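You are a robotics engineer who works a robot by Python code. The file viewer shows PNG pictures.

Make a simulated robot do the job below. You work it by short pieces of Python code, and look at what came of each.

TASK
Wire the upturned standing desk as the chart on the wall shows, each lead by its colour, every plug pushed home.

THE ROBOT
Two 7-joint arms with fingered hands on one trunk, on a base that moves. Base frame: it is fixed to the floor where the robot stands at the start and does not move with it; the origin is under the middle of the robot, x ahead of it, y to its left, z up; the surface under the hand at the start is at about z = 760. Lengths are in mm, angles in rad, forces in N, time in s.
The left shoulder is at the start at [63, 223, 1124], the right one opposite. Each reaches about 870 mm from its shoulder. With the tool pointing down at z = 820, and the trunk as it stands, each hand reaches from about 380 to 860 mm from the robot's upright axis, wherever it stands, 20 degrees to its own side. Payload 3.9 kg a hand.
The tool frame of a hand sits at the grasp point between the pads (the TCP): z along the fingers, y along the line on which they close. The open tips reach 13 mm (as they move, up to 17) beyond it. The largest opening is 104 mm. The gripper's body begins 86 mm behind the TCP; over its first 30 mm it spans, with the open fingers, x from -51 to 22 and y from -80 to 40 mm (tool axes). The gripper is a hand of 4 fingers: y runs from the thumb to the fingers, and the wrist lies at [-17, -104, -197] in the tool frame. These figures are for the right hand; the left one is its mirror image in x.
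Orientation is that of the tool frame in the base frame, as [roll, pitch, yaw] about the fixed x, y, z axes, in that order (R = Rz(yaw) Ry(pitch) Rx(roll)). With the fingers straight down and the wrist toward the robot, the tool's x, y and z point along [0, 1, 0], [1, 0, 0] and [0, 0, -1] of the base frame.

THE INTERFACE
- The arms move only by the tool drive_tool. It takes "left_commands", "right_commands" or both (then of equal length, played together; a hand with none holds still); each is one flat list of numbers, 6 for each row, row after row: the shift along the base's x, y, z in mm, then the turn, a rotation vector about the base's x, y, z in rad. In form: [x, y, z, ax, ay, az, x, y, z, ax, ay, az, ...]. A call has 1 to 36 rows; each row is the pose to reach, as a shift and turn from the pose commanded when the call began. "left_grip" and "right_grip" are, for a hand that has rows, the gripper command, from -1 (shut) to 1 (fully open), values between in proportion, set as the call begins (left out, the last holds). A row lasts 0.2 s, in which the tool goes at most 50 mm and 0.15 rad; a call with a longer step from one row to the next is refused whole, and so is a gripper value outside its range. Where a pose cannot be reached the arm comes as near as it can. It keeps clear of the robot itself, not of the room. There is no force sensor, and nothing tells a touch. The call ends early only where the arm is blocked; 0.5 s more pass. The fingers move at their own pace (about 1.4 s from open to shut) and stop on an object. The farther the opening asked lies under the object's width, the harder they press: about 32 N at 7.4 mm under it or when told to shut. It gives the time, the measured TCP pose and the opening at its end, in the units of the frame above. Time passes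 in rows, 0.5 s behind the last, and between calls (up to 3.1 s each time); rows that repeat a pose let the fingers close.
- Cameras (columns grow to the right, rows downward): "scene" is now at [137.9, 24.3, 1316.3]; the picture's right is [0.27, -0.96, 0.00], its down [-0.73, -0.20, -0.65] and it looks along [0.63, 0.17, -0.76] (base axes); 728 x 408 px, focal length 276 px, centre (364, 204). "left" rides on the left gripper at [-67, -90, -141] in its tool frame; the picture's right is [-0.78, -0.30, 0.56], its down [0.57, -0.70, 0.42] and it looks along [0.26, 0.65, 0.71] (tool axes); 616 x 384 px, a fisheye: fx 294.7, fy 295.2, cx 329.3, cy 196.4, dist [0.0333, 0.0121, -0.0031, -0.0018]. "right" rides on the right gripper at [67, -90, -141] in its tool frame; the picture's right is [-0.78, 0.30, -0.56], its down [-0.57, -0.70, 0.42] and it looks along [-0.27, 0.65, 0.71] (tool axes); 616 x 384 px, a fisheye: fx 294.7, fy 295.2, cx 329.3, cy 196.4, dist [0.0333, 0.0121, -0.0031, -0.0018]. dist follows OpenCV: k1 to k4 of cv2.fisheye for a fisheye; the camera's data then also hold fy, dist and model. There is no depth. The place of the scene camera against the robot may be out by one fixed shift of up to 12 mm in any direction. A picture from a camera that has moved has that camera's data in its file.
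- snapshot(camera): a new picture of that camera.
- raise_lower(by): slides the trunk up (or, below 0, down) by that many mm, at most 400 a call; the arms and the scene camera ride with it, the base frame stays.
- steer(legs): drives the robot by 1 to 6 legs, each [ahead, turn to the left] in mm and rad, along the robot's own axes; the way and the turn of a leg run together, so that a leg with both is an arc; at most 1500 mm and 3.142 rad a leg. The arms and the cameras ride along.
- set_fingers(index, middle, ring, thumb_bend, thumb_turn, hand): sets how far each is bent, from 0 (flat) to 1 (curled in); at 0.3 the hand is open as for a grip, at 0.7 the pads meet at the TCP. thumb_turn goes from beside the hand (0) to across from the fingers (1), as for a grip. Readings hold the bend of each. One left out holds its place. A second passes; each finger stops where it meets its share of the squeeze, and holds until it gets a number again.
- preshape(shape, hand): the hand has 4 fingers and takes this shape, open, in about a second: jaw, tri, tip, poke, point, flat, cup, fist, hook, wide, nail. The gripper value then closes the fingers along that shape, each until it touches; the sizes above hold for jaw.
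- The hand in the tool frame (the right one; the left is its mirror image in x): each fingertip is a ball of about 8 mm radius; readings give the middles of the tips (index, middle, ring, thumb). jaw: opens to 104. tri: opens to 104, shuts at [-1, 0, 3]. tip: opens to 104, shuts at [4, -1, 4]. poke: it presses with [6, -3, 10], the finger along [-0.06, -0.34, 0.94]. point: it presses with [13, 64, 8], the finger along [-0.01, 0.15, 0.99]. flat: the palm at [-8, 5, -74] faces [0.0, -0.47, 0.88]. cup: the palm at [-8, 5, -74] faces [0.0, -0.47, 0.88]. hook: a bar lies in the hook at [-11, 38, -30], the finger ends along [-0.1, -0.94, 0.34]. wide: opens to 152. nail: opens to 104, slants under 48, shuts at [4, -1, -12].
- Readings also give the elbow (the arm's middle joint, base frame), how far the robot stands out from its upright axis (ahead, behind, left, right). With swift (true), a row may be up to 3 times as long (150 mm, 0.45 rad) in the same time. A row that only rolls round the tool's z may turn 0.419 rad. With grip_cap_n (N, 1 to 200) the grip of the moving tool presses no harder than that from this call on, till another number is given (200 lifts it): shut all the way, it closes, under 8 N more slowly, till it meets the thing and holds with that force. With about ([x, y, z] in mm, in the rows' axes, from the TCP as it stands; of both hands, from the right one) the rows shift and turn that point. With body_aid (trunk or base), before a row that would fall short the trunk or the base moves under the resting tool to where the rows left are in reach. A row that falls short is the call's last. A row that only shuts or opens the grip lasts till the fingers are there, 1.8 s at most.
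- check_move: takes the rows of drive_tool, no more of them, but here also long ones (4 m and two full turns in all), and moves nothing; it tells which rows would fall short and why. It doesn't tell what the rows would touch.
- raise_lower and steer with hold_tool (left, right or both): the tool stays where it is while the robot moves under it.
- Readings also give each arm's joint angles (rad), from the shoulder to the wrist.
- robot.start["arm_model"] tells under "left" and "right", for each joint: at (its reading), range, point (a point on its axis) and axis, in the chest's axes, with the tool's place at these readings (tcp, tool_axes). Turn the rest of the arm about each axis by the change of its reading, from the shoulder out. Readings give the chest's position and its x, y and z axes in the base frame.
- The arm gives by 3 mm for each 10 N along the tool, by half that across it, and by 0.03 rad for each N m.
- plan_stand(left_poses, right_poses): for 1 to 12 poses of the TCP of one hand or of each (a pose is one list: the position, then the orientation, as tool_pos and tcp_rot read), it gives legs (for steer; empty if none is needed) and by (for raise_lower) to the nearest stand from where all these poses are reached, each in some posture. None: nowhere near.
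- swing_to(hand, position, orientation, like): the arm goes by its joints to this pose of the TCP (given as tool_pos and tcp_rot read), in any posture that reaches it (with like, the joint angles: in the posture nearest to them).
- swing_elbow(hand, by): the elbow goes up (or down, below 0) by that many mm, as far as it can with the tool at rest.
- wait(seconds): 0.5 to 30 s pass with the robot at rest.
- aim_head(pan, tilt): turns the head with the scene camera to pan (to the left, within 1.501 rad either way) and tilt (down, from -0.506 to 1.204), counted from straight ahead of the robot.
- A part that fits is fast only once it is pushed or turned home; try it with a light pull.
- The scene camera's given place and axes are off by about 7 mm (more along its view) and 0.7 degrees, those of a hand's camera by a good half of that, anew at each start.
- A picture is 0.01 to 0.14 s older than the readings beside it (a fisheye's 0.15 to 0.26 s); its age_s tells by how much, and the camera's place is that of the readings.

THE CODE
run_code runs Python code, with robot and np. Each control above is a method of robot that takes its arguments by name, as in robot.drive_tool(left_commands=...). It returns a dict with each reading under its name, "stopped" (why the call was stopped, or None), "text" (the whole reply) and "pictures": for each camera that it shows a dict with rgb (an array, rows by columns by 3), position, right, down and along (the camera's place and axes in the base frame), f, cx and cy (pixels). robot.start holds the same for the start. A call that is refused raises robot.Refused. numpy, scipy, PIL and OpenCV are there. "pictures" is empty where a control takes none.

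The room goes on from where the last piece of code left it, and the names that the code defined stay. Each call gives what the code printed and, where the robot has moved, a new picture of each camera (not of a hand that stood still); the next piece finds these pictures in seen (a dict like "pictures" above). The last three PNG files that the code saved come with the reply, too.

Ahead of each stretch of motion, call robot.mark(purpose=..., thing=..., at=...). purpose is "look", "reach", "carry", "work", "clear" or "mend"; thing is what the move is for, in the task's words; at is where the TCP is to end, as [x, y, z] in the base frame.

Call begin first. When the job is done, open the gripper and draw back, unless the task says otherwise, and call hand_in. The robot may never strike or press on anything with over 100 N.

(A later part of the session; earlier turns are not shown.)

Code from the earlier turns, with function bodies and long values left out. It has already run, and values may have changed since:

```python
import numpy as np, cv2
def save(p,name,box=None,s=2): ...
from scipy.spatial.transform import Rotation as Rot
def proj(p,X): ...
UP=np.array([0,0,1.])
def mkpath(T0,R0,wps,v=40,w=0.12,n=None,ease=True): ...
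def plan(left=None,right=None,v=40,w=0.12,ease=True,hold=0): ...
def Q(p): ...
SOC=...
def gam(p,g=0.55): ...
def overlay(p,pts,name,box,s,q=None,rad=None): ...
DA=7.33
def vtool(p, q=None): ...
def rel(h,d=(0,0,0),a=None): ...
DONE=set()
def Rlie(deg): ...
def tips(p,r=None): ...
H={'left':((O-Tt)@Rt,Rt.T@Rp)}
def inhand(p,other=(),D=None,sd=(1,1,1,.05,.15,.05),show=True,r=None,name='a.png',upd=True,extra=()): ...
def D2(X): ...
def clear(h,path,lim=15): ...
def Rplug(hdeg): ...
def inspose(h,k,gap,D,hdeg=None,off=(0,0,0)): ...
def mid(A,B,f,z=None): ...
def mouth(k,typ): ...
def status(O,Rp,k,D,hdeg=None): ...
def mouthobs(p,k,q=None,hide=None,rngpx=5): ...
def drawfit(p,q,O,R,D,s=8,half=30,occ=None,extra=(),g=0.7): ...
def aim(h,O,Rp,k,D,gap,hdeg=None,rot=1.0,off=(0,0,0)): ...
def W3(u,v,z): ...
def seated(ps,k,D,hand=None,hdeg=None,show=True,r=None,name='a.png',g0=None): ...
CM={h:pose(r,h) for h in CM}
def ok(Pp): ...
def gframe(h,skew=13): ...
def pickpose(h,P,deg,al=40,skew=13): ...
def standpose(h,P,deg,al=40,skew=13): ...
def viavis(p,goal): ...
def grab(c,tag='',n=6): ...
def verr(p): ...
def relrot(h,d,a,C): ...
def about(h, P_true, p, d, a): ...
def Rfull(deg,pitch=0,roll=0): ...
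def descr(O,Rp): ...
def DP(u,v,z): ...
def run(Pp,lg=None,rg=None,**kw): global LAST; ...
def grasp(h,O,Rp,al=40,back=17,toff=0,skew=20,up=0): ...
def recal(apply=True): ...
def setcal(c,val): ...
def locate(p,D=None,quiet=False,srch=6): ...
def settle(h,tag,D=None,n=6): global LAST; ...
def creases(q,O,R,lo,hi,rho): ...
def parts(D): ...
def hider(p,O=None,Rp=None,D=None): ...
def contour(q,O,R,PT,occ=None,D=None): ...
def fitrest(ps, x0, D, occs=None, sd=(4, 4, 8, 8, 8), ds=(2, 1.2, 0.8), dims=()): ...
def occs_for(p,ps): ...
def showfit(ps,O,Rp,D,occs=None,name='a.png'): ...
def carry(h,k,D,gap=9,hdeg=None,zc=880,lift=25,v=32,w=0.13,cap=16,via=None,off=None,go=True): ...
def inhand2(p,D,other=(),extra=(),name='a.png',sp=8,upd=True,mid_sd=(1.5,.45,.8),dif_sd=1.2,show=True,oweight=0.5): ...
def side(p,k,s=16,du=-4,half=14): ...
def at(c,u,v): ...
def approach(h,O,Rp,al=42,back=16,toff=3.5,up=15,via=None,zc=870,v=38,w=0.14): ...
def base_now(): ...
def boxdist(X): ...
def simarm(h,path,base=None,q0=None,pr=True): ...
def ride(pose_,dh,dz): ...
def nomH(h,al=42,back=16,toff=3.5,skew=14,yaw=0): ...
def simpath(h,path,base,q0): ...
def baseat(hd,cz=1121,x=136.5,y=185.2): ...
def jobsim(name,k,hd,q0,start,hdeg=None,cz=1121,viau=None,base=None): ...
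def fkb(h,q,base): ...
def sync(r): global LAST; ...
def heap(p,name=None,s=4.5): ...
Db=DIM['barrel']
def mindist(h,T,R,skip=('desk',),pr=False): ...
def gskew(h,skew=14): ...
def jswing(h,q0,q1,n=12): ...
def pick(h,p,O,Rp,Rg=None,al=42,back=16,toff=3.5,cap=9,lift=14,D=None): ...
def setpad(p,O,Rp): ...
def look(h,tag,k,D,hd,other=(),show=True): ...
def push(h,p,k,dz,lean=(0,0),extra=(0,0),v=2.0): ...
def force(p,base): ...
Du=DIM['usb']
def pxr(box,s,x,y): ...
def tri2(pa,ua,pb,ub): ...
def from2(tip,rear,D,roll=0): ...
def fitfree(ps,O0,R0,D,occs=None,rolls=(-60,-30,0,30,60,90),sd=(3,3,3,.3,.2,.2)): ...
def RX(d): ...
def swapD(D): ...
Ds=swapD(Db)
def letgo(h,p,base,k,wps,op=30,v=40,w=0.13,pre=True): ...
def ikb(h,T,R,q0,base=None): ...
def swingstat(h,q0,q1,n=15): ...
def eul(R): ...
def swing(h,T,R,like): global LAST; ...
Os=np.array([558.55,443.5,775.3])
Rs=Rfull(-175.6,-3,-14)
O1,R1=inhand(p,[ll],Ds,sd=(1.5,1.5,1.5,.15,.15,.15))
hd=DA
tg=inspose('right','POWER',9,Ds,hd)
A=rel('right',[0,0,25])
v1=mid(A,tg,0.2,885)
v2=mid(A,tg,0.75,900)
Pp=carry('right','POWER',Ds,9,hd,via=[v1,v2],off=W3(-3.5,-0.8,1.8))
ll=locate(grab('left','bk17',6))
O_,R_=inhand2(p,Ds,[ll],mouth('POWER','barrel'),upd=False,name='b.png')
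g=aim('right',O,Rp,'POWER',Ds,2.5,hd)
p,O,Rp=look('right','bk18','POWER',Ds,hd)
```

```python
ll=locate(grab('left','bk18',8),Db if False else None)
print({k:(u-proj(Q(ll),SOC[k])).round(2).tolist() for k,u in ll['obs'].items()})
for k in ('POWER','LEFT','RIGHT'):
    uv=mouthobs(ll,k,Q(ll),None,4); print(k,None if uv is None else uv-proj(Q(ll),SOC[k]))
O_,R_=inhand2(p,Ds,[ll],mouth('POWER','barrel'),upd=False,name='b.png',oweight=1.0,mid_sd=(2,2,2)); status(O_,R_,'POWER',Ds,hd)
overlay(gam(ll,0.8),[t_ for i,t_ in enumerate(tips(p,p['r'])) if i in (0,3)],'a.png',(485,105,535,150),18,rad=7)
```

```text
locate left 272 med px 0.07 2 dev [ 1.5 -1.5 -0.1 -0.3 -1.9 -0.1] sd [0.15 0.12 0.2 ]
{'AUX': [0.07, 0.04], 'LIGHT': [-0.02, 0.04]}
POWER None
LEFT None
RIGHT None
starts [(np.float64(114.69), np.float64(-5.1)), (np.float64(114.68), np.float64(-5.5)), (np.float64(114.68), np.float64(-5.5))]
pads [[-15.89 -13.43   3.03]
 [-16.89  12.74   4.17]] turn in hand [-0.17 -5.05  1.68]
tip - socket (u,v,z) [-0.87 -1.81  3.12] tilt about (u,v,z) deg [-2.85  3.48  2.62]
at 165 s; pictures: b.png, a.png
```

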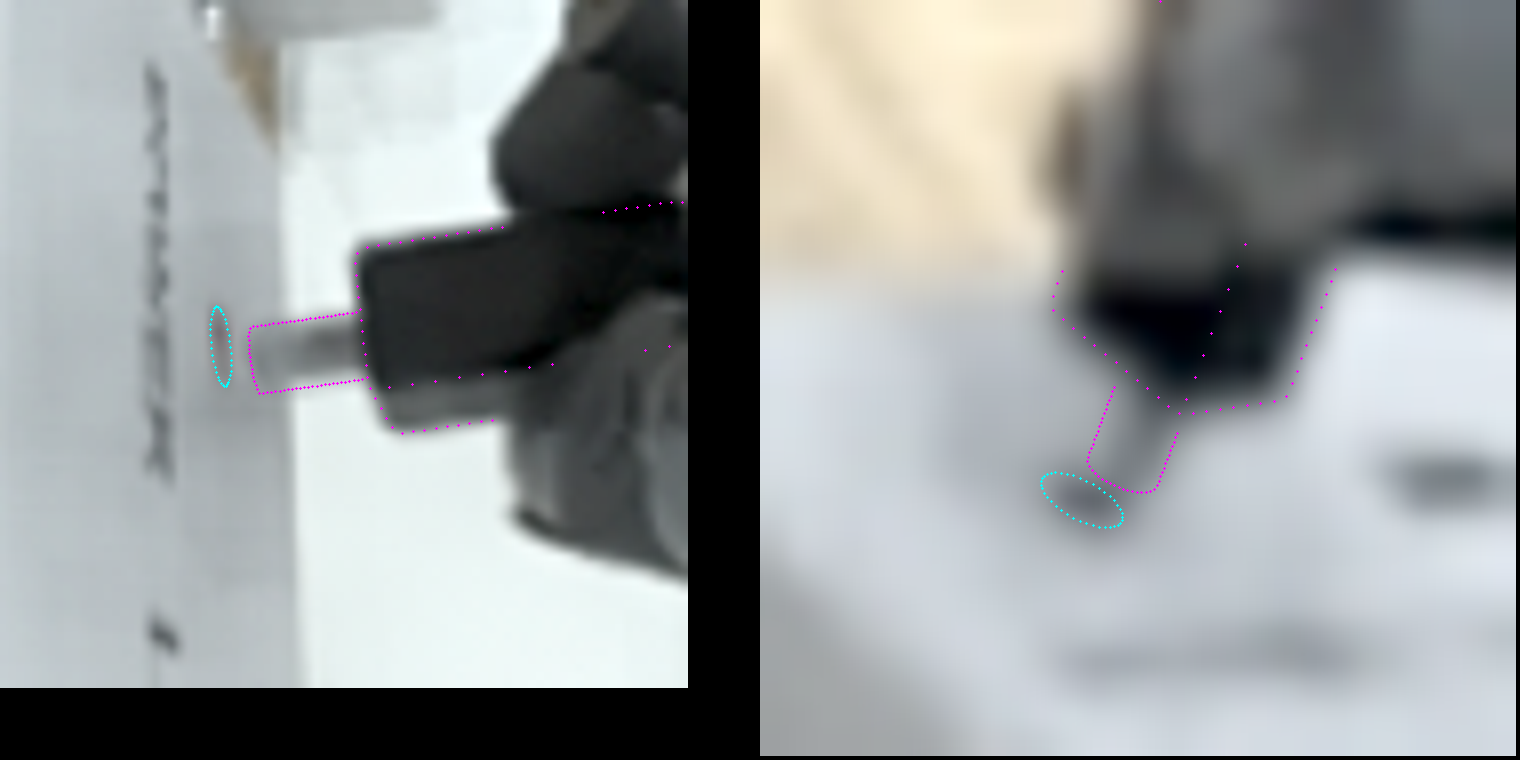

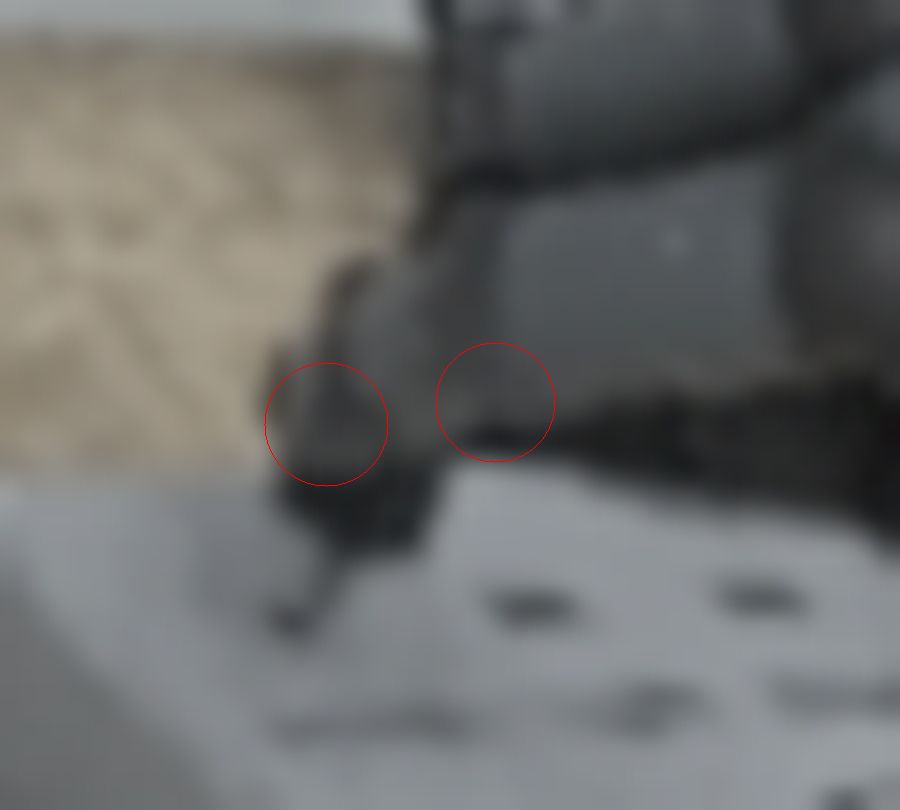

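```python
def sethold(p,O,Rp): T,R=vtool(p); H[p['cam']]=((O-T)@R,R.T@Rp)
def loadrows(h,g,Cp,travel,F0,F1,n,roll=0.1):
    # push down by travel while the force is expected to go from F0 to F1; feed forward the arm's drift and the thumb's give
    T,R=g; z=R[:,2]; out=[]; sg=-1 if h=='left' else 1; ax=z*[1,1,0]; ax=np.cross(R[:,1],UP)*(-sg); ax/=np.linalg.norm(ax)
    if ax@z<0: ax=-ax
    for i in range(1,n+1):
        f=i/n; dF=(F1-F0)*f; drift=0.15*dF*z[2]*z*[1,1,0]; dR=Rot.from_rotvec(ax*np.radians(sg*roll*dF)).as_matrix()
        out.append((Cp+dR@(T-Cp)-drift-UP*travel*f,dR@R))
    return out
def padc(h,g): return g[0]+g[1]@np.array([-4 if h=='left' else 4,-1.5,3.6])
def enter(h,O,Rp,k,D,hd,rot=0.8,depth=5.5,F=13):
    g=aim(h,O,Rp,k,D,1.8,hd,rot); g1=(g[0]-UP*1.8,g[1]); rows=plan(**{h:[g]},v=3,w=0.035,ease=False)[h]+[g,g1]
    rows+=loadrows(h,g1,padc(h,g1),depth,0,F,3); rows.append(rows[-1])
    robot.mark(purpose='work',thing='push the plug home in '+k,at=[float(x) for x in g1[0]-UP*6])
    run({h:rows})
def check(h,tag,k,D,hd,B,other=()):
    p=settle(h,tag,D); F=force(p,B); ot=[locate(grab(c,tag,6),quiet=True) for c in other]; O,Rp,gap=seated([p]+ot,k,D,h,hd); return p,O,Rp,gap
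sethold(p,O_,R_); B0=(-2.3,-1.1,0.5)
enter('right',O_,R_,'POWER',Ds,hd)
p,O,Rp,gap=check('right','bk19','POWER',Ds,hd,B0,['left'])
```

```text
right pos [816.3 214.  824.9] err [0.69 0.74 2.16] rot err mrad [-1. -0.  7.] open 4.6 idx [7.6 9.9 3.9] thumb [-4.7 -9.5  2. ] elbow [397.6, -148.4, 904.6] q [-0.063, 0.778, -0.328, 1.899, -0.04, -0.265, -0.002] chest z 1119.2
locate right 73 med px 0.1 {} dev [ 1.3 -0.5 -1.1 -0.6 -0.9  0.2] sd [0.08 0.05 0.08]
vis-cmd (u,v,z) [-1.9  -0.27  1.96] rot mrad [-0.6 -0.   5.3]
give [0.4  0.83 1.46] force on hand (u,v,z) [4. 6. 9.]
POWER GAP body-box 7.20 offset [0.14 0.21] lean about u,v,z [-3.95  3.49  1.09] score 68
 pads [array([-16.47, -11.38,   2.74]), array([-16.2 ,  11.67,   3.29])]
at 167 s; pictures: scene, right, a.png
```

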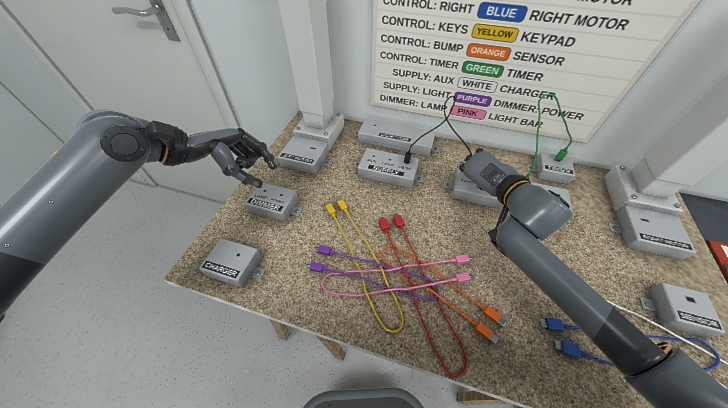

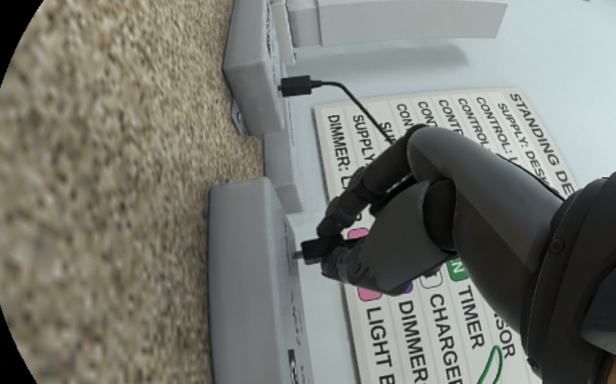

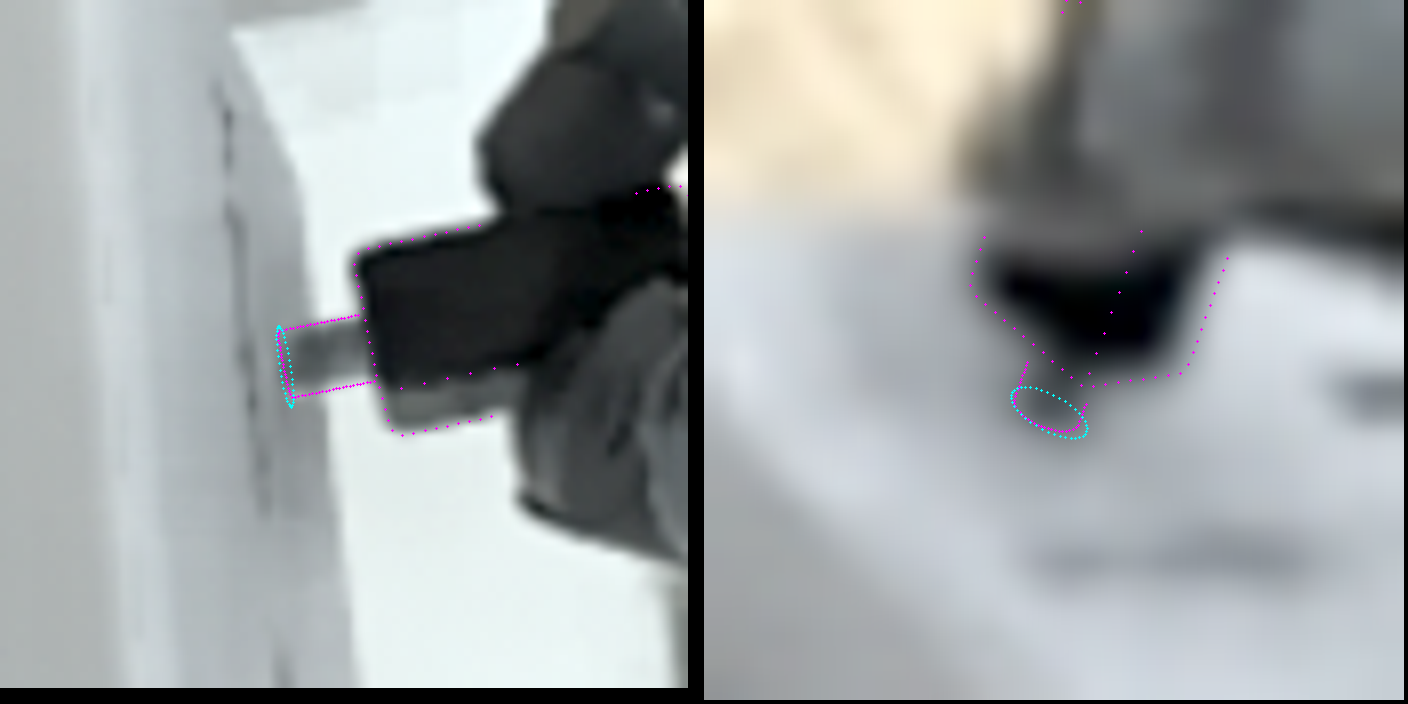

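```python
def home(h,p,k,travel,F0,F1=40,turn=(0,0),shift=(0,0),cap=24,wig=1.2,roll=0.1,n=5):
    gk='lg' if h=='left' else 'rg'; T,R=CM[h]; Cp=padc(h,CM[h]); dR=Rot.from_rotvec(np.radians(W3(turn[0],turn[1],0))).as_matrix()
    g=(Cp+dR@(T-Cp)+W3(shift[0],shift[1],0),dR@R); rows=[g]+loadrows(h,g,padc(h,g),travel,F0,F1,n,roll); e=rows[-1]
    if wig: rows+=[(e[0]+W3(a*wig,b*wig,0),e[1]) for a,b in ((1.3,0),(0,0),(-1.3,0),(0,1.3),(0,0),(0,-1.3))]
    rows+=[e,e]; run({h:rows},**{gk:-1},grip_cap_n=cap)
home('right',p,'POWER',11.5,9,40,(4,0),(-0.8,-0.6))
p,O,Rp,gap=check('right','bk20','POWER',Ds,hd,B0,['left'])
```

```text
right pos [814.7 213.5 820.9] err [-2.36  1.09  9.81] rot err mrad [  2. -13.   5.] open 4.3 idx [7.6 9.9 3.9] thumb [-6.3 -7.   1.5] elbow [375.5, -134.6, 886.8] q [-0.101, 0.672, -0.274, 1.847, -0.056, -0.127, -0.009] chest z 1119.0
locate right 72 med px 0.12 {} dev [ 0.3 -1.3 -2.1 -1.1 -0.4  0.7] sd [0.08 0.05 0.07]
vis-cmd (u,v,z) [-4.22  1.19  9.46] rot mrad [  2.7 -13.7   4.4]
give [-1.92  2.29  8.96] force on hand (u,v,z) [ 5. 18. 48.]
POWER GAP body-box 5.80 offset [0.16 0.41] lean about u,v,z [-5.69 -0.07  2.42] score 65
 pads [array([-15.9 , -11.49,   1.93]), array([-14.79,  10.49,   1.85])]
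at 171 s; pictures: scene, right, a.png
```

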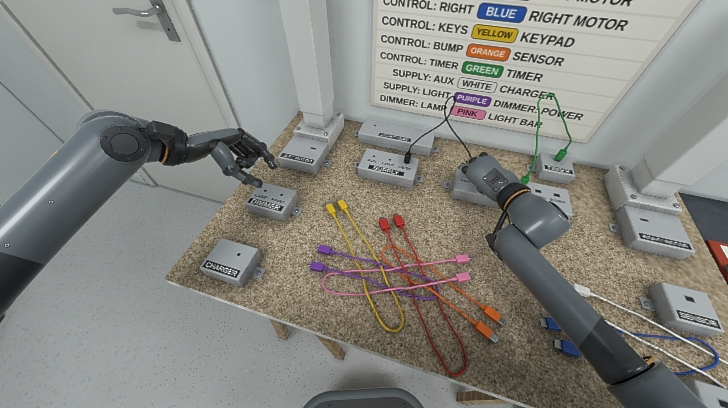

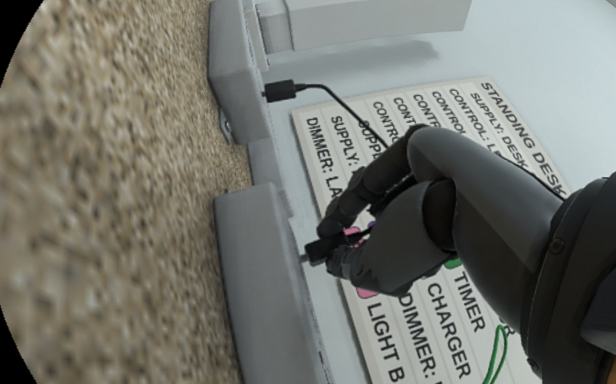

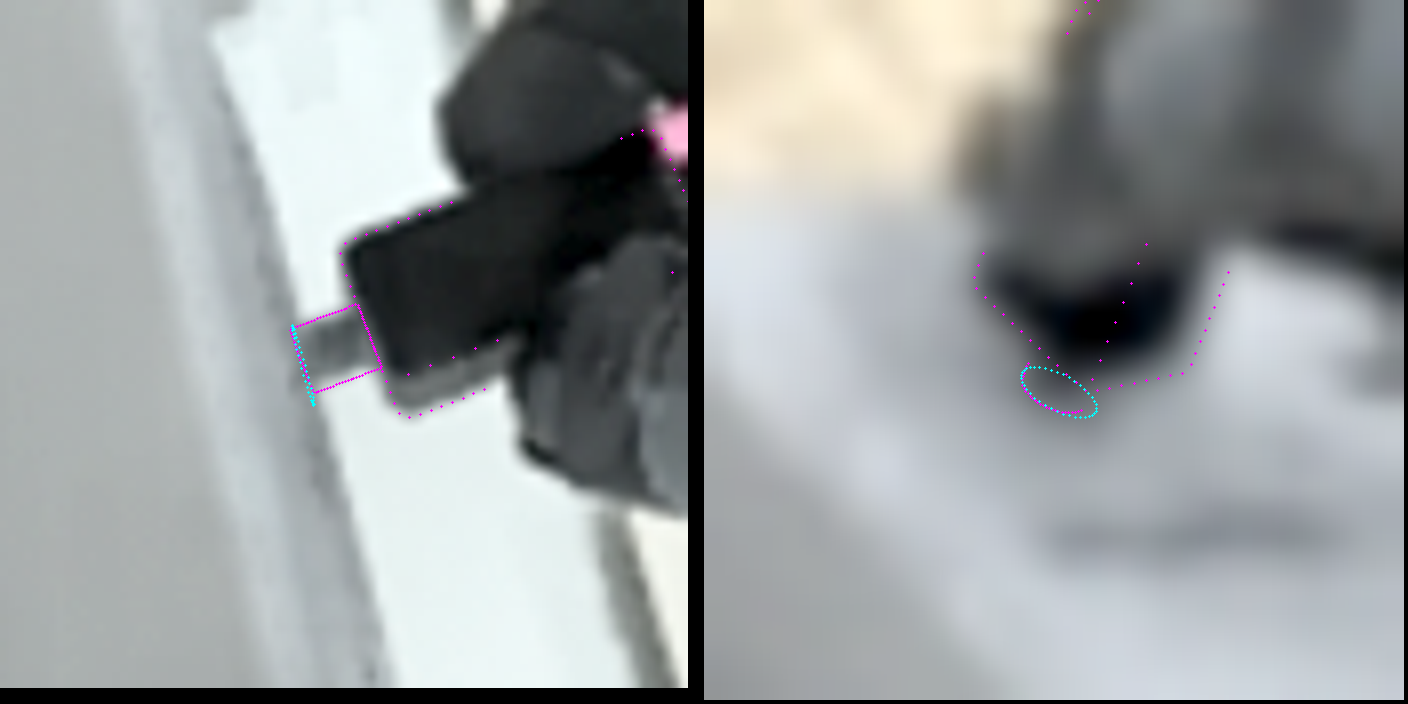

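```python
g=rel('right',W3(0,-1.2,1.5)); run({'right':[g,g,g]},rg=-1,grip_cap_n=16)
p,O,Rp,gap=check('right','bk21','POWER',Ds,hd,B0,['left'])
```

```text
right pos [816.5 211.2 821.3] err [-0.71 -0.02  8.71] rot err mrad [ -1. -12.   2.] open 4.4 idx [7.6 9.9 3.9] thumb [-4.6 -9.5  1.9] elbow [377.0, -135.7, 886.2] q [-0.101, 0.677, -0.272, 1.848, -0.054, -0.131, -0.009] chest z 1119.0
locate right 71 med px 0.1 {} dev [-0.3 -0.3 -2.6  0.8 -1.8  0.7] sd [0.08 0.05 0.07]
vis-cmd (u,v,z) [-3.36  0.32  8.26] rot mrad [ -0.  -11.9   2. ]
give [-1.06  1.42  7.76] force on hand (u,v,z) [ 7. 11. 42.]
POWER GAP body-box 4.71 offset [0.19 0.18] lean about u,v,z [-1.56  1.27  1.12] score 68
 pads [array([-16.28, -11.12,   1.87]), array([-14.16,  11.78,   2.54])]
at 171 s; pictures: scene, a.png
```

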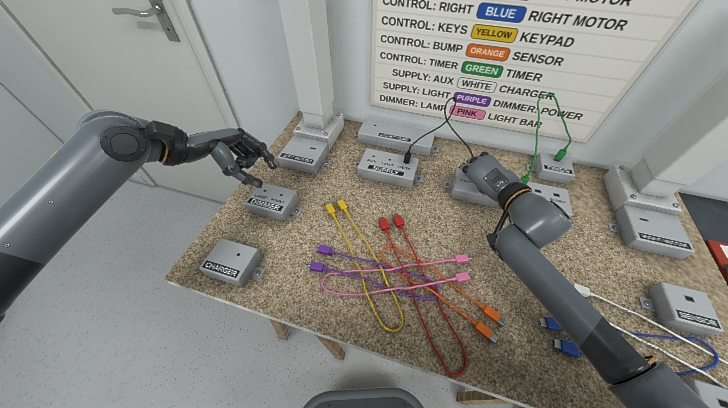

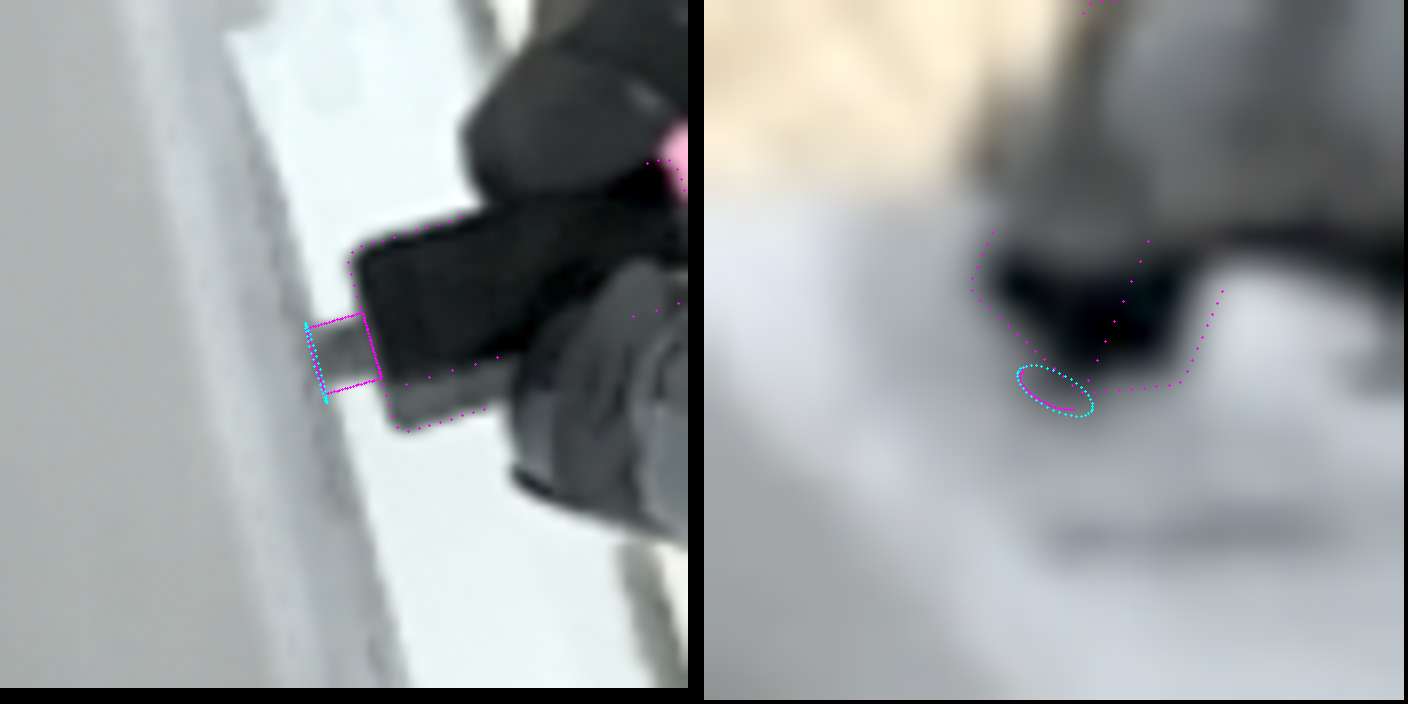

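```python
T0,R0=CM['right']
seq=[(0,-1.2,0),(0,-1.8,0),(1.3,-1.2,0),(1.3,-0.6,0),(-1.3,-0.6,0),(-1.3,-1.2,0),(0,-0.8,0),(0,-0.8,0)]
run({'right':[(T0+W3(*d),R0) for d in seq]})
p,O,Rp,gap=check('right','bk22','POWER',Ds,hd,B0)
seated([p],'DESK',Db,name='b.png'); save(gam(p,0.6),'c.png',(240,60,380,290),5)
```

```text
right pos [814.9 210.3 818.5] err [-2.41 -0.13  5.91] rot err mrad [ -2. -11.  -3.] open 4.9 idx [7.6 9.9 3.9] thumb [ -3.4 -10.4   2.2] elbow [376.1, -134.3, 889.4] q [-0.106, 0.679, -0.272, 1.847, -0.056, -0.129, -0.009] chest z 1119.0
locate right 58 med px 0.14 {} dev [ 0.5 -1.7 -2.6  0.9 -1.6 -1.3] sd [0.08 0.05 0.08]
vis-cmd (u,v,z) [-4.09 -1.17  5.56] rot mrad [-4.3 -8.9  0.8]
give [-1.79 -0.07  5.06] force on hand (u,v,z) [-0.  1. 25.]
POWER GAP body-box 0.79 offset [ 0.06 -0.24] lean about u,v,z [ 2.29  2.05 -2.86] score 71
 pads [array([-16.66, -10.34,   3.36]), array([-14.78,  12.74,   3.03])]
DESK GAP body-box 3.58 offset [-0.01  0.01] lean about u,v,z [ 0.02  3.33 -5.01] score 76
at 173 s; pictures: scene, a.png, b.png, c.png
```

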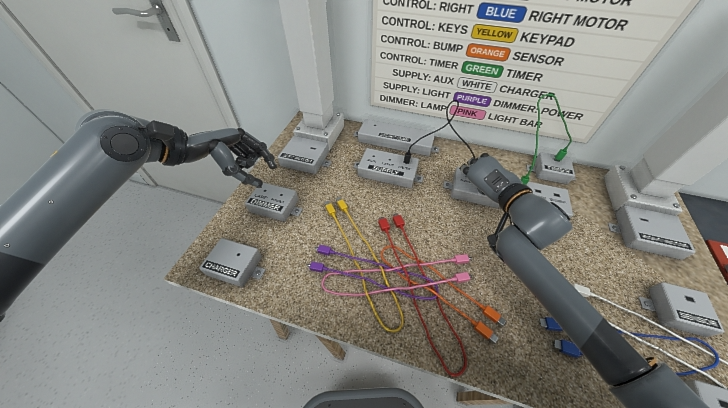

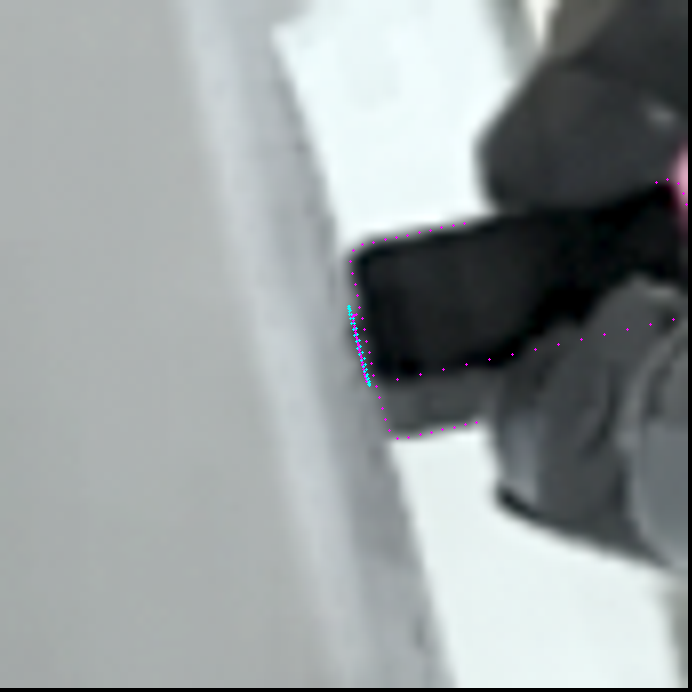

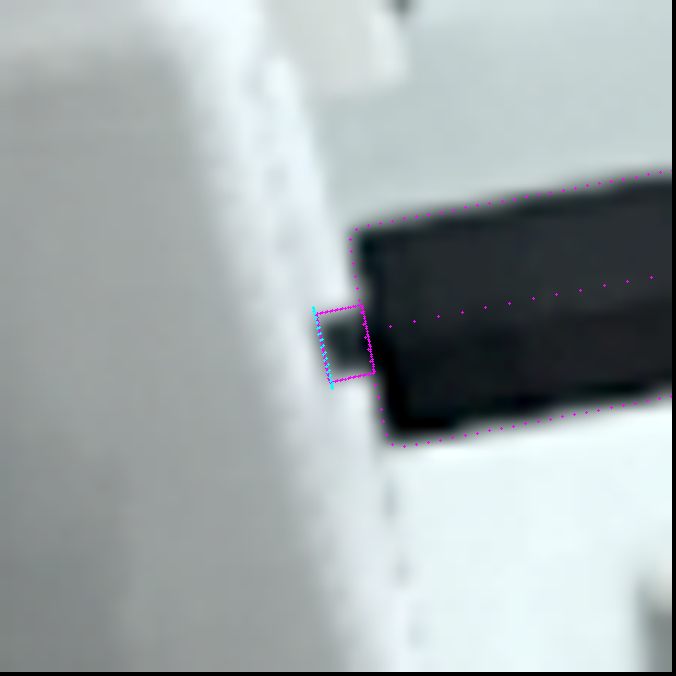

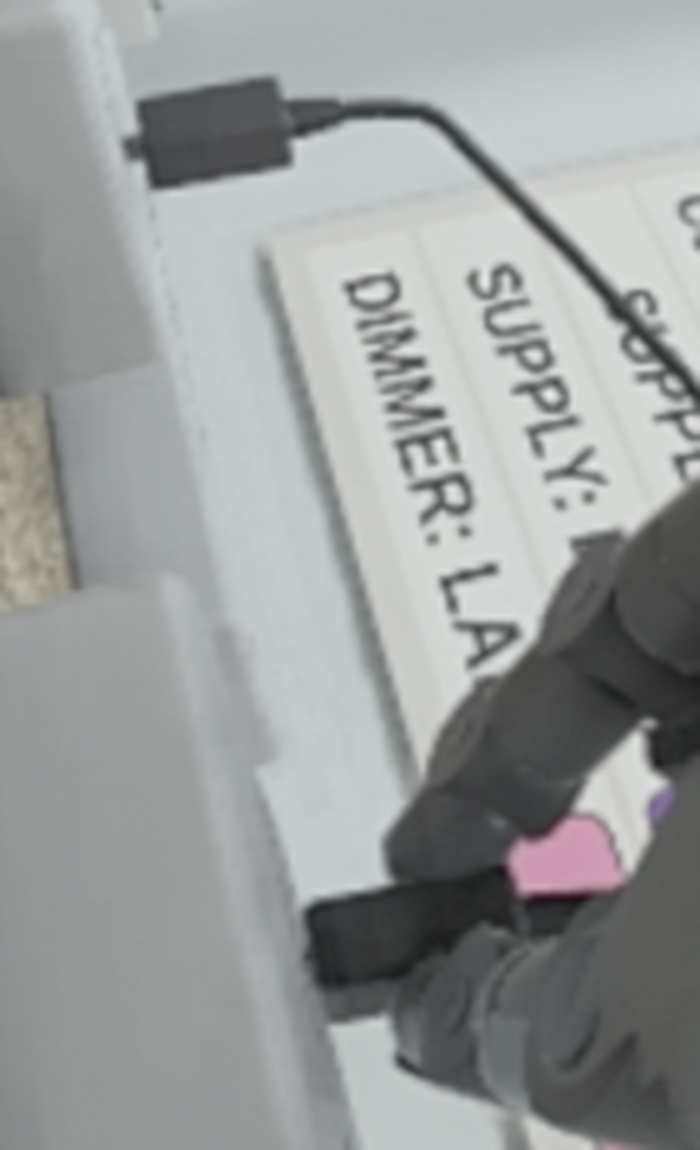

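```python
T0,R0=CM['right']
seq=[(0.2,0.6,-1.5),(0.3,0.6,-2.5),(-0.9,0.6,-2.5),(0.3,0.6,-2.5),(-0.8,0.4,1.5),(-1.8,0,5.5),(-2.6,0,9),(-2.6,0,9)]
run({'right':[(T0+W3(*d),R0) for d in seq]})
p,O,Rp,gap=check('right','bk23','POWER',Ds,hd,B0)
save(gam(p,0.6),'c.png',(240,60,380,290),5)
```

```text
right pos [815.5 209.8 819.3] err [ 0.76 -0.29 -2.29] rot err mrad [-3.  3.  1.] open 5.0 idx [8.4 9.4 4.4] thumb [ -1.3 -11.8   3.4] elbow [378.1, -136.6, 891.2] q [-0.11, 0.695, -0.274, 1.864, -0.047, -0.145, 0.003] chest z 1119.3
locate right 74 med px 0.1 {} dev [-0.1 -0.8 -2.1  1.2 -2.8  2.5] sd [0.07 0.04 0.07]
vis-cmd (u,v,z) [-1.9  -1.09 -2.95] rot mrad [-2.3  1.   0.9]
give [ 0.4   0.01 -3.45] force on hand (u,v,z) [ -4.  -1. -18.]
POWER GAP body-box 0.45 offset [ 0.09 -0.2 ] lean about u,v,z [ 1.6   1.   -2.13] score 69
 pads [array([-16.62, -10.29,   3.51]), array([-12.74,  12.72,   3.89])]
at 175 s; pictures: scene, a.png, c.png
```

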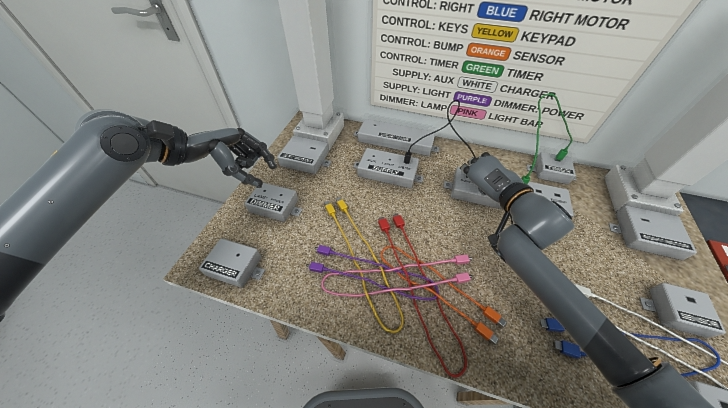

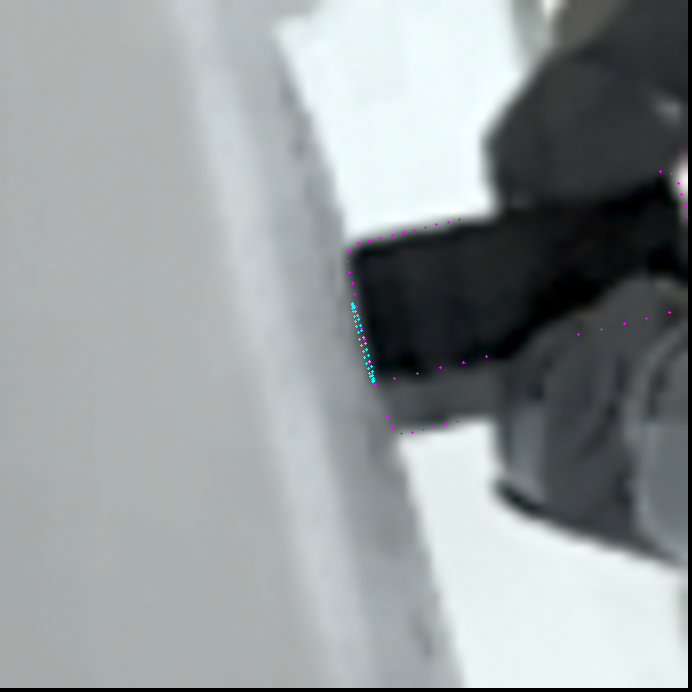

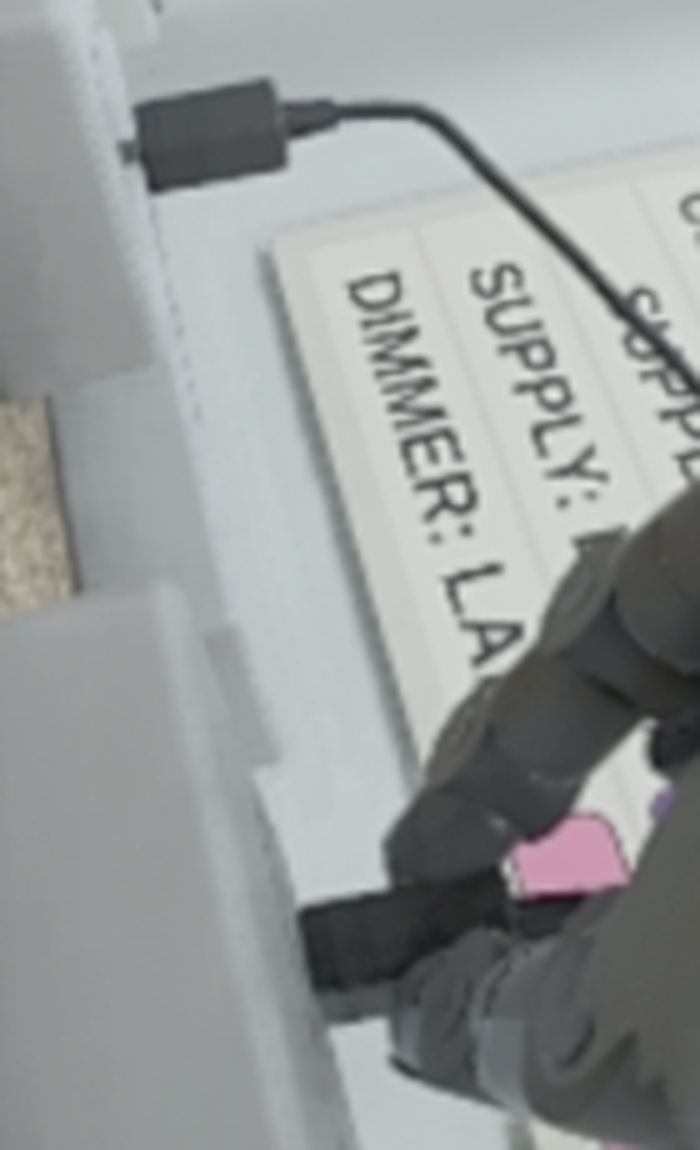

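```python
HOME={'POWER'}
def standgrip(h,k,D,gap,hd,al=45,back=15,toff=0.5,skew=16):
    O=SOC[k]+UP*gap; Rp=Rplug(hd); g=grasp(h,O,Rp,al,back,toff,skew); return g,((O-g[0])@g[1],g[1].T@Rp)
for al in (45,52,60):
    g,Hh=standgrip('right','CTIMER',Du,5.2,DA,al); DONE.discard('CTIMER'); print(al,mindist('right',*g)); DONE.add('CTIMER')
    g2,_=standgrip('right','TIMER',Du,4.4,DA,al)
    z=g[1][:,2]; b=rel('right',-CM['right'][1][:,2]*45+UP*5)
    path=mkpath(*CM['right'],[b,(g[0]-z*45,g[1]),g],25,.1); q=simarm('right',path)
    DONE.discard('TIMER'); print('  TIMER',mindist('right',*g2)); DONE.add('TIMER')
    q=simarm('right',mkpath(*g,[(g[0]-z*45,g[1]),(g2[0]-z*60,g2[1]),g2],25,.1),q0=q)
s=locate(grab('scene','bk23',6)); ll=locate(grab('left','bk23',6))
save(gam(ll,0.7),'a.png',(430,10,616,170),6)
```

```text
45 (17.8, 'thIP', 'CONTROL')
right fail [] margin 0.45 worst (63, 'fore', 'desk', 0) end q [-0.15  1.46 -0.4   1.86  0.3   0.06  0.11] elbow [ 435. -230. 1072.]
  TIMER (-16.1, 'wrist', 'colR')
right fail [] margin 0.54 worst (4, 'fore', 'colR', 12) end q [ 0.57  1.34 -1.07  1.01  0.12  0.59  0.45] elbow [ 522. -160. 1064.]
52 (20.4, 'thIP', 'CONTROL')
right fail [] margin 0.44 worst (63, 'fore', 'desk', 0) end q [ 0.09  1.63 -0.69  1.86  0.44  0.1   0.2 ] elbow [ 461. -219. 1120.]
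  TIMER (-27.9, 'wrist', 'colR')
right fail [] margin 0.54 worst (-8, 'fore', 'colR', 12) end q [ 0.71  1.33 -1.22  0.9   0.01  0.68  0.67] elbow [ 536. -146. 1073.]
60 (23.2, 'thIP', 'CONTROL')
right fail [] margin 0.44 worst (63, 'fore', 'desk', 0) end q [ 0.45  1.68 -1.07  1.72 -0.01  0.25  0.81] elbow [ 480. -205. 1140.]
  TIMER (-37.7, 'wrist', 'colR')
right fail [] margin 0.65 worst (-18, 'fore', 'colR', 12) end q [ 0.8   1.24 -1.25  0.69 -0.2   0.84  0.91] elbow [ 552. -121. 1067.]
locate scene 456 med px 0.06 0 dev [ 1.1 -1.6 -0.4  0.1 -0.3  0.9] sd [0.25 0.28 0.17]
locate left 273 med px 0.07 2 dev [-1.4 -0.  -0.9  1.1 -1.6  0.7] sd [0.15 0.12 0.2 ]
at 175 s; pictures: a.png
```

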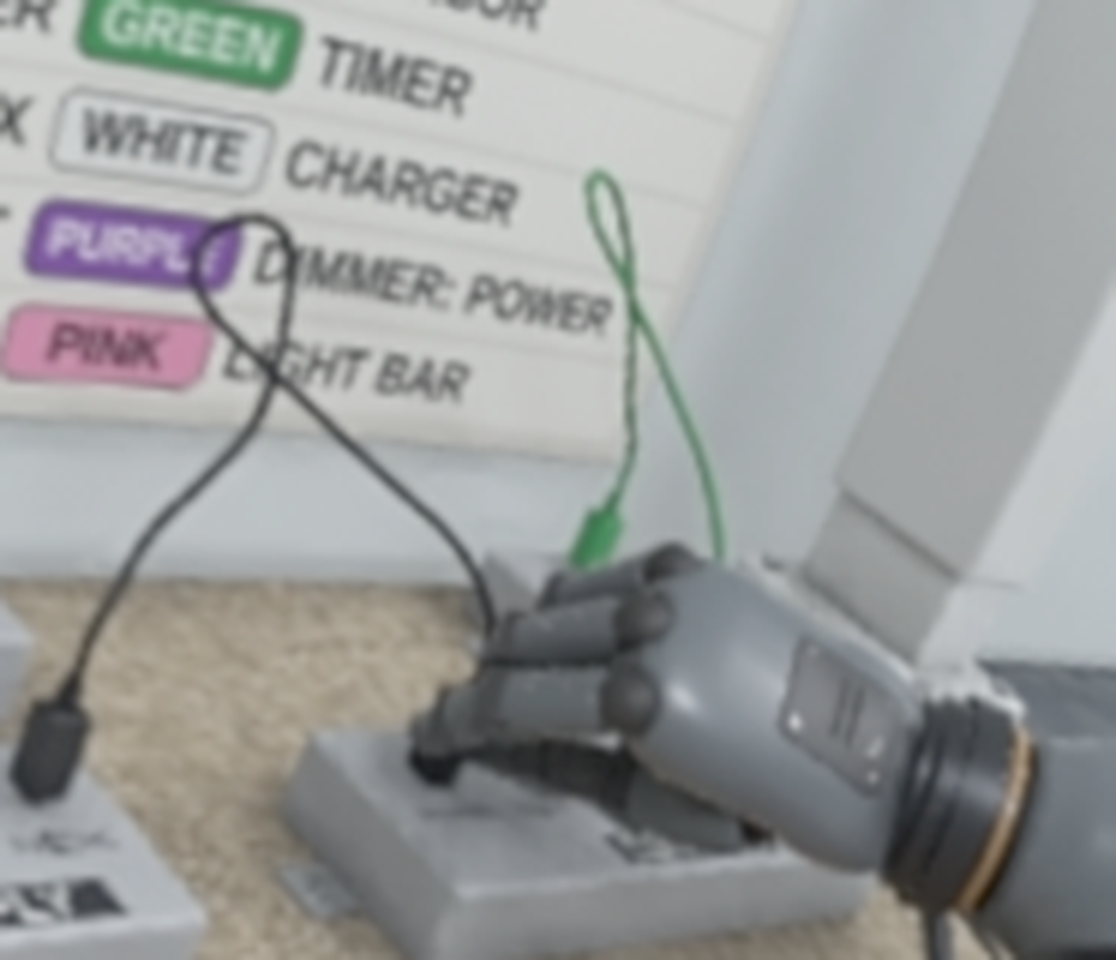

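```python
BR=np.array([-2.4,-1.1,0.6])
g,Hh=standgrip('right','CTIMER',Du,5.2,DA,48); g=(g[0]-W3(*BR),g[1]); z=g[1][:,2]
b=rel('right',-CM['right'][1][:,2]*48+UP*2)
DONE.discard('CTIMER')
letgo('right',p,B0,'POWER',[b,(g[0]-z*48,g[1]),(g[0]-z*20,g[1]),g],v=16,w=0.08)
p=settle('right','gr1'); H['right']=Hh
O,Rp,gap=seated([p],'CTIMER',Du,'right',DA); save(gam(p,0.6),'b.png',(230,160,430,330),5)
```

```text
clear right [(0.5, ('thIP', 'CONTROL'), 1)]
right fail [] margin 0.44 worst (56, 'fore', 'desk', 0) end q [-0.06  1.53 -0.51  1.85  0.37  0.07  0.15] elbow [ 448. -226. 1092.]
right pos [815.3 209.9 819.1] err [ 0.09 -0.27  1.66] rot err mrad [-2. -4. -1.] open 4.5 idx [8.4 9.4 4.4] thumb [ -1.3 -11.8   3.4] elbow [376.8, -137.3, 888.1] q [-0.11, 0.686, -0.272, 1.859, -0.051, -0.138, -0.002] chest z 1119.8
right pos [836.   89.4 823.8] err [0.57 0.72 0.17] rot err mrad [ 1. -7.  0.] open 30.6 idx [ 8.8 22.5  5.2] thumb [ -0.4 -25.7   3.2] elbow [448.9, -225.4, 1091.6] q [-0.056, 1.524, -0.511, 1.847, 0.347, 0.073, 0.161] chest z 1119.7
locate right 80 med px 0.1 4 dev [ 0.6 -1.7 -1.  -0.4 -0.2  0.1] sd [0.09 0.05 0.1 ]
vis-cmd (u,v,z) [-2.13 -1.2   0.42] rot mrad [ 1.2 -4.1  0.7]
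CTIMER GAP body-box 5.63 offset [0.01 0.01] lean about u,v,z [ 1.1   1.61 -0.26] score 70
 pads [array([-14.81, -24.16,  -1.29]), array([-13.  ,  24.81,   2.04])]
at 181 s; pictures: scene, right, a.png, b.png
```

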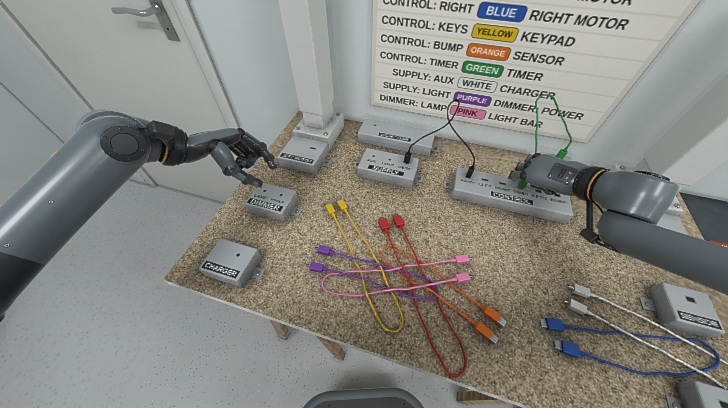

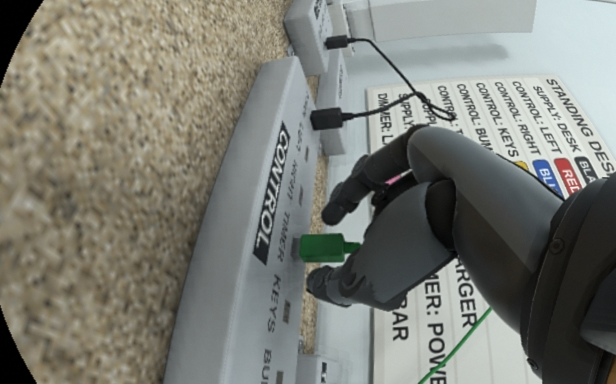

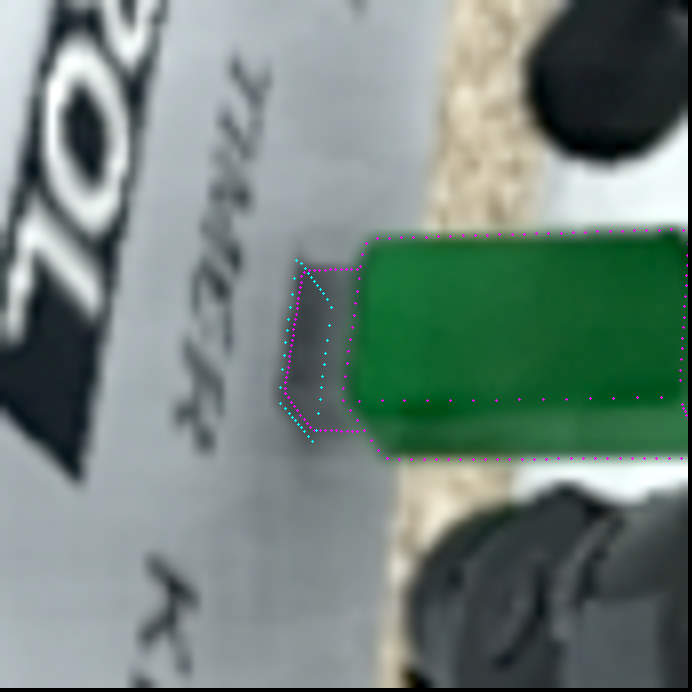

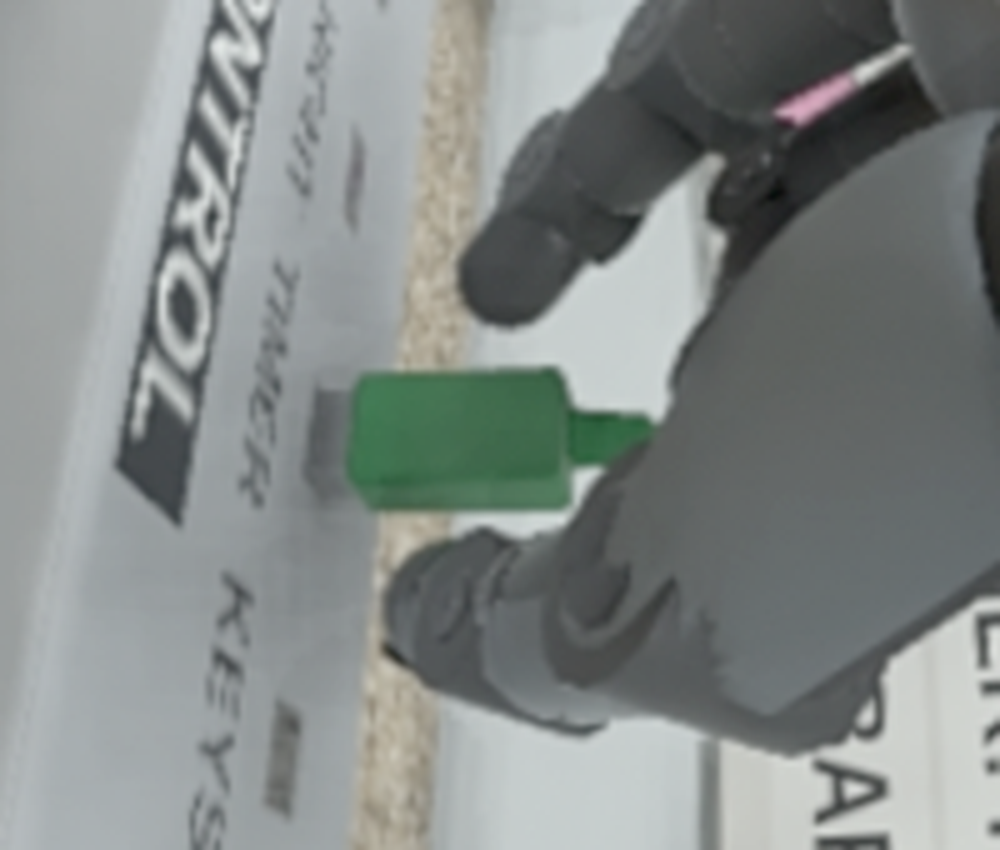

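```python
def ff(h,g,F,travel,du=0,dv=0,roll=0.04,side=0.035,fwd=0.035):
    # pose for a push of F newtons after this much travel; du is along the hand's heading, dv to its left
    T,R=g; z=R[:,2]; sg=-1 if h=='left' else 1; ax=np.cross(R[:,1],UP); ax/=np.linalg.norm(ax)
    if ax@z<0: ax=-ax
    lf=np.cross(UP,ax); Cp=padc(h,g); dR=Rot.from_rotvec(ax*np.radians(sg*roll*F)).as_matrix()
    return Cp+dR@(T-Cp)+ax*(fwd*F+du)+lf*(-sg*side*F+dv)-UP*travel,dR@R
def eight(h,g,F0,F1,t0,t1,A=2.3,n=12,B=None,**kw):
    B=A if B is None else B
    return [ff(h,g,F0+(F1-F0)*i/n,t0+(t1-t0)*i/n,A*np.sin(4*np.pi*i/n)/0.87,B*np.sin(2*np.pi*i/n),**kw) for i in range(1,n+1)]
robot.mark(purpose='mend',thing='green lead, push the plug in CONTROL: TIMER home',at=[float(x) for x in CM['right'][0]-UP*4])
g=rel('right',W3(0.3,0.3,2.0)); run({'right':[g]}); run({'right':[g]},rg=-1,grip_cap_n=14)
G0=CM['right']
rows=[ff('right',G0,25*f,6.5*f) for f in (0.35,0.7,1)]+eight('right',G0,25,32,6.5,11); rows.append(rows[-1])
run({'right':rows},rg=-1,grip_cap_n=16)
B0=(-2.1,-1.2,0.4)
p,O,Rp,gap=check('right','gr2','CTIMER',Du,DA,B0); save(gam(p,0.6),'b.png',(230,160,430,330),5)
```

```text
right pos [836.1  89.4 826.2] err [0.41 0.38 0.57] rot err mrad [-1. -6.  0.] open 30.6 idx [ 8.8 22.5  5.2] thumb [ -0.4 -25.7   3.2] elbow [446.9, -227.7, 1091.1] q [-0.056, 1.531, -0.508, 1.848, 0.349, 0.072, 0.164] chest z 1119.7
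right pos [834.9  89.4 825.5] err [-0.79  0.38 -0.13] rot err mrad [ 2. -1.  0.] open 2.9 idx [ 8.3 10.5  5.3] thumb [ -1.  -14.1   3.2] elbow [446.9, -226.1, 1087.9] q [-0.059, 1.527, -0.506, 1.85, 0.349, 0.072, 0.164] chest z 1119.7
right pos [835.6  89.9 821.7] err [-1.13  2.19  7.07] rot err mrad [ 4. -2.  2.] open 1.9 idx [ 8.3 11.   5.9] thumb [ -4.  -13.2   2.8] elbow [445.3, -226.5, 1086.2] q [-0.061, 1.499, -0.504, 1.829, 0.347, 0.093, 0.155] chest z 1119.9
locate right 79 med px 0.09 {'LEFT': [-0.0, -0.4], 'RIGHT': [0.0, -0.1], 'KEYS': [0.1, 0.2]} dev [-1.  -1.6 -2.1  0.4  0.1  0.9] sd [0.08 0.04 0.1 ]
vis-cmd (u,v,z) [-4.18  1.2   7.43] rot mrad [ 4.2 -3.1 -0.2]
give [-2.08  2.4   7.03] force on hand (u,v,z) [ 1. 17. 31.]
CTIMER GAP body-box 5.12 offset [-0.01  0.16] lean about u,v,z [-4.33  1.85  0.49] score 60
 pads [array([-12.49, -12.6 ,   0.57]), array([-14.99,  14.54,  -1.34])]
at 186 s; pictures: scene, right, a.png, b.png
```

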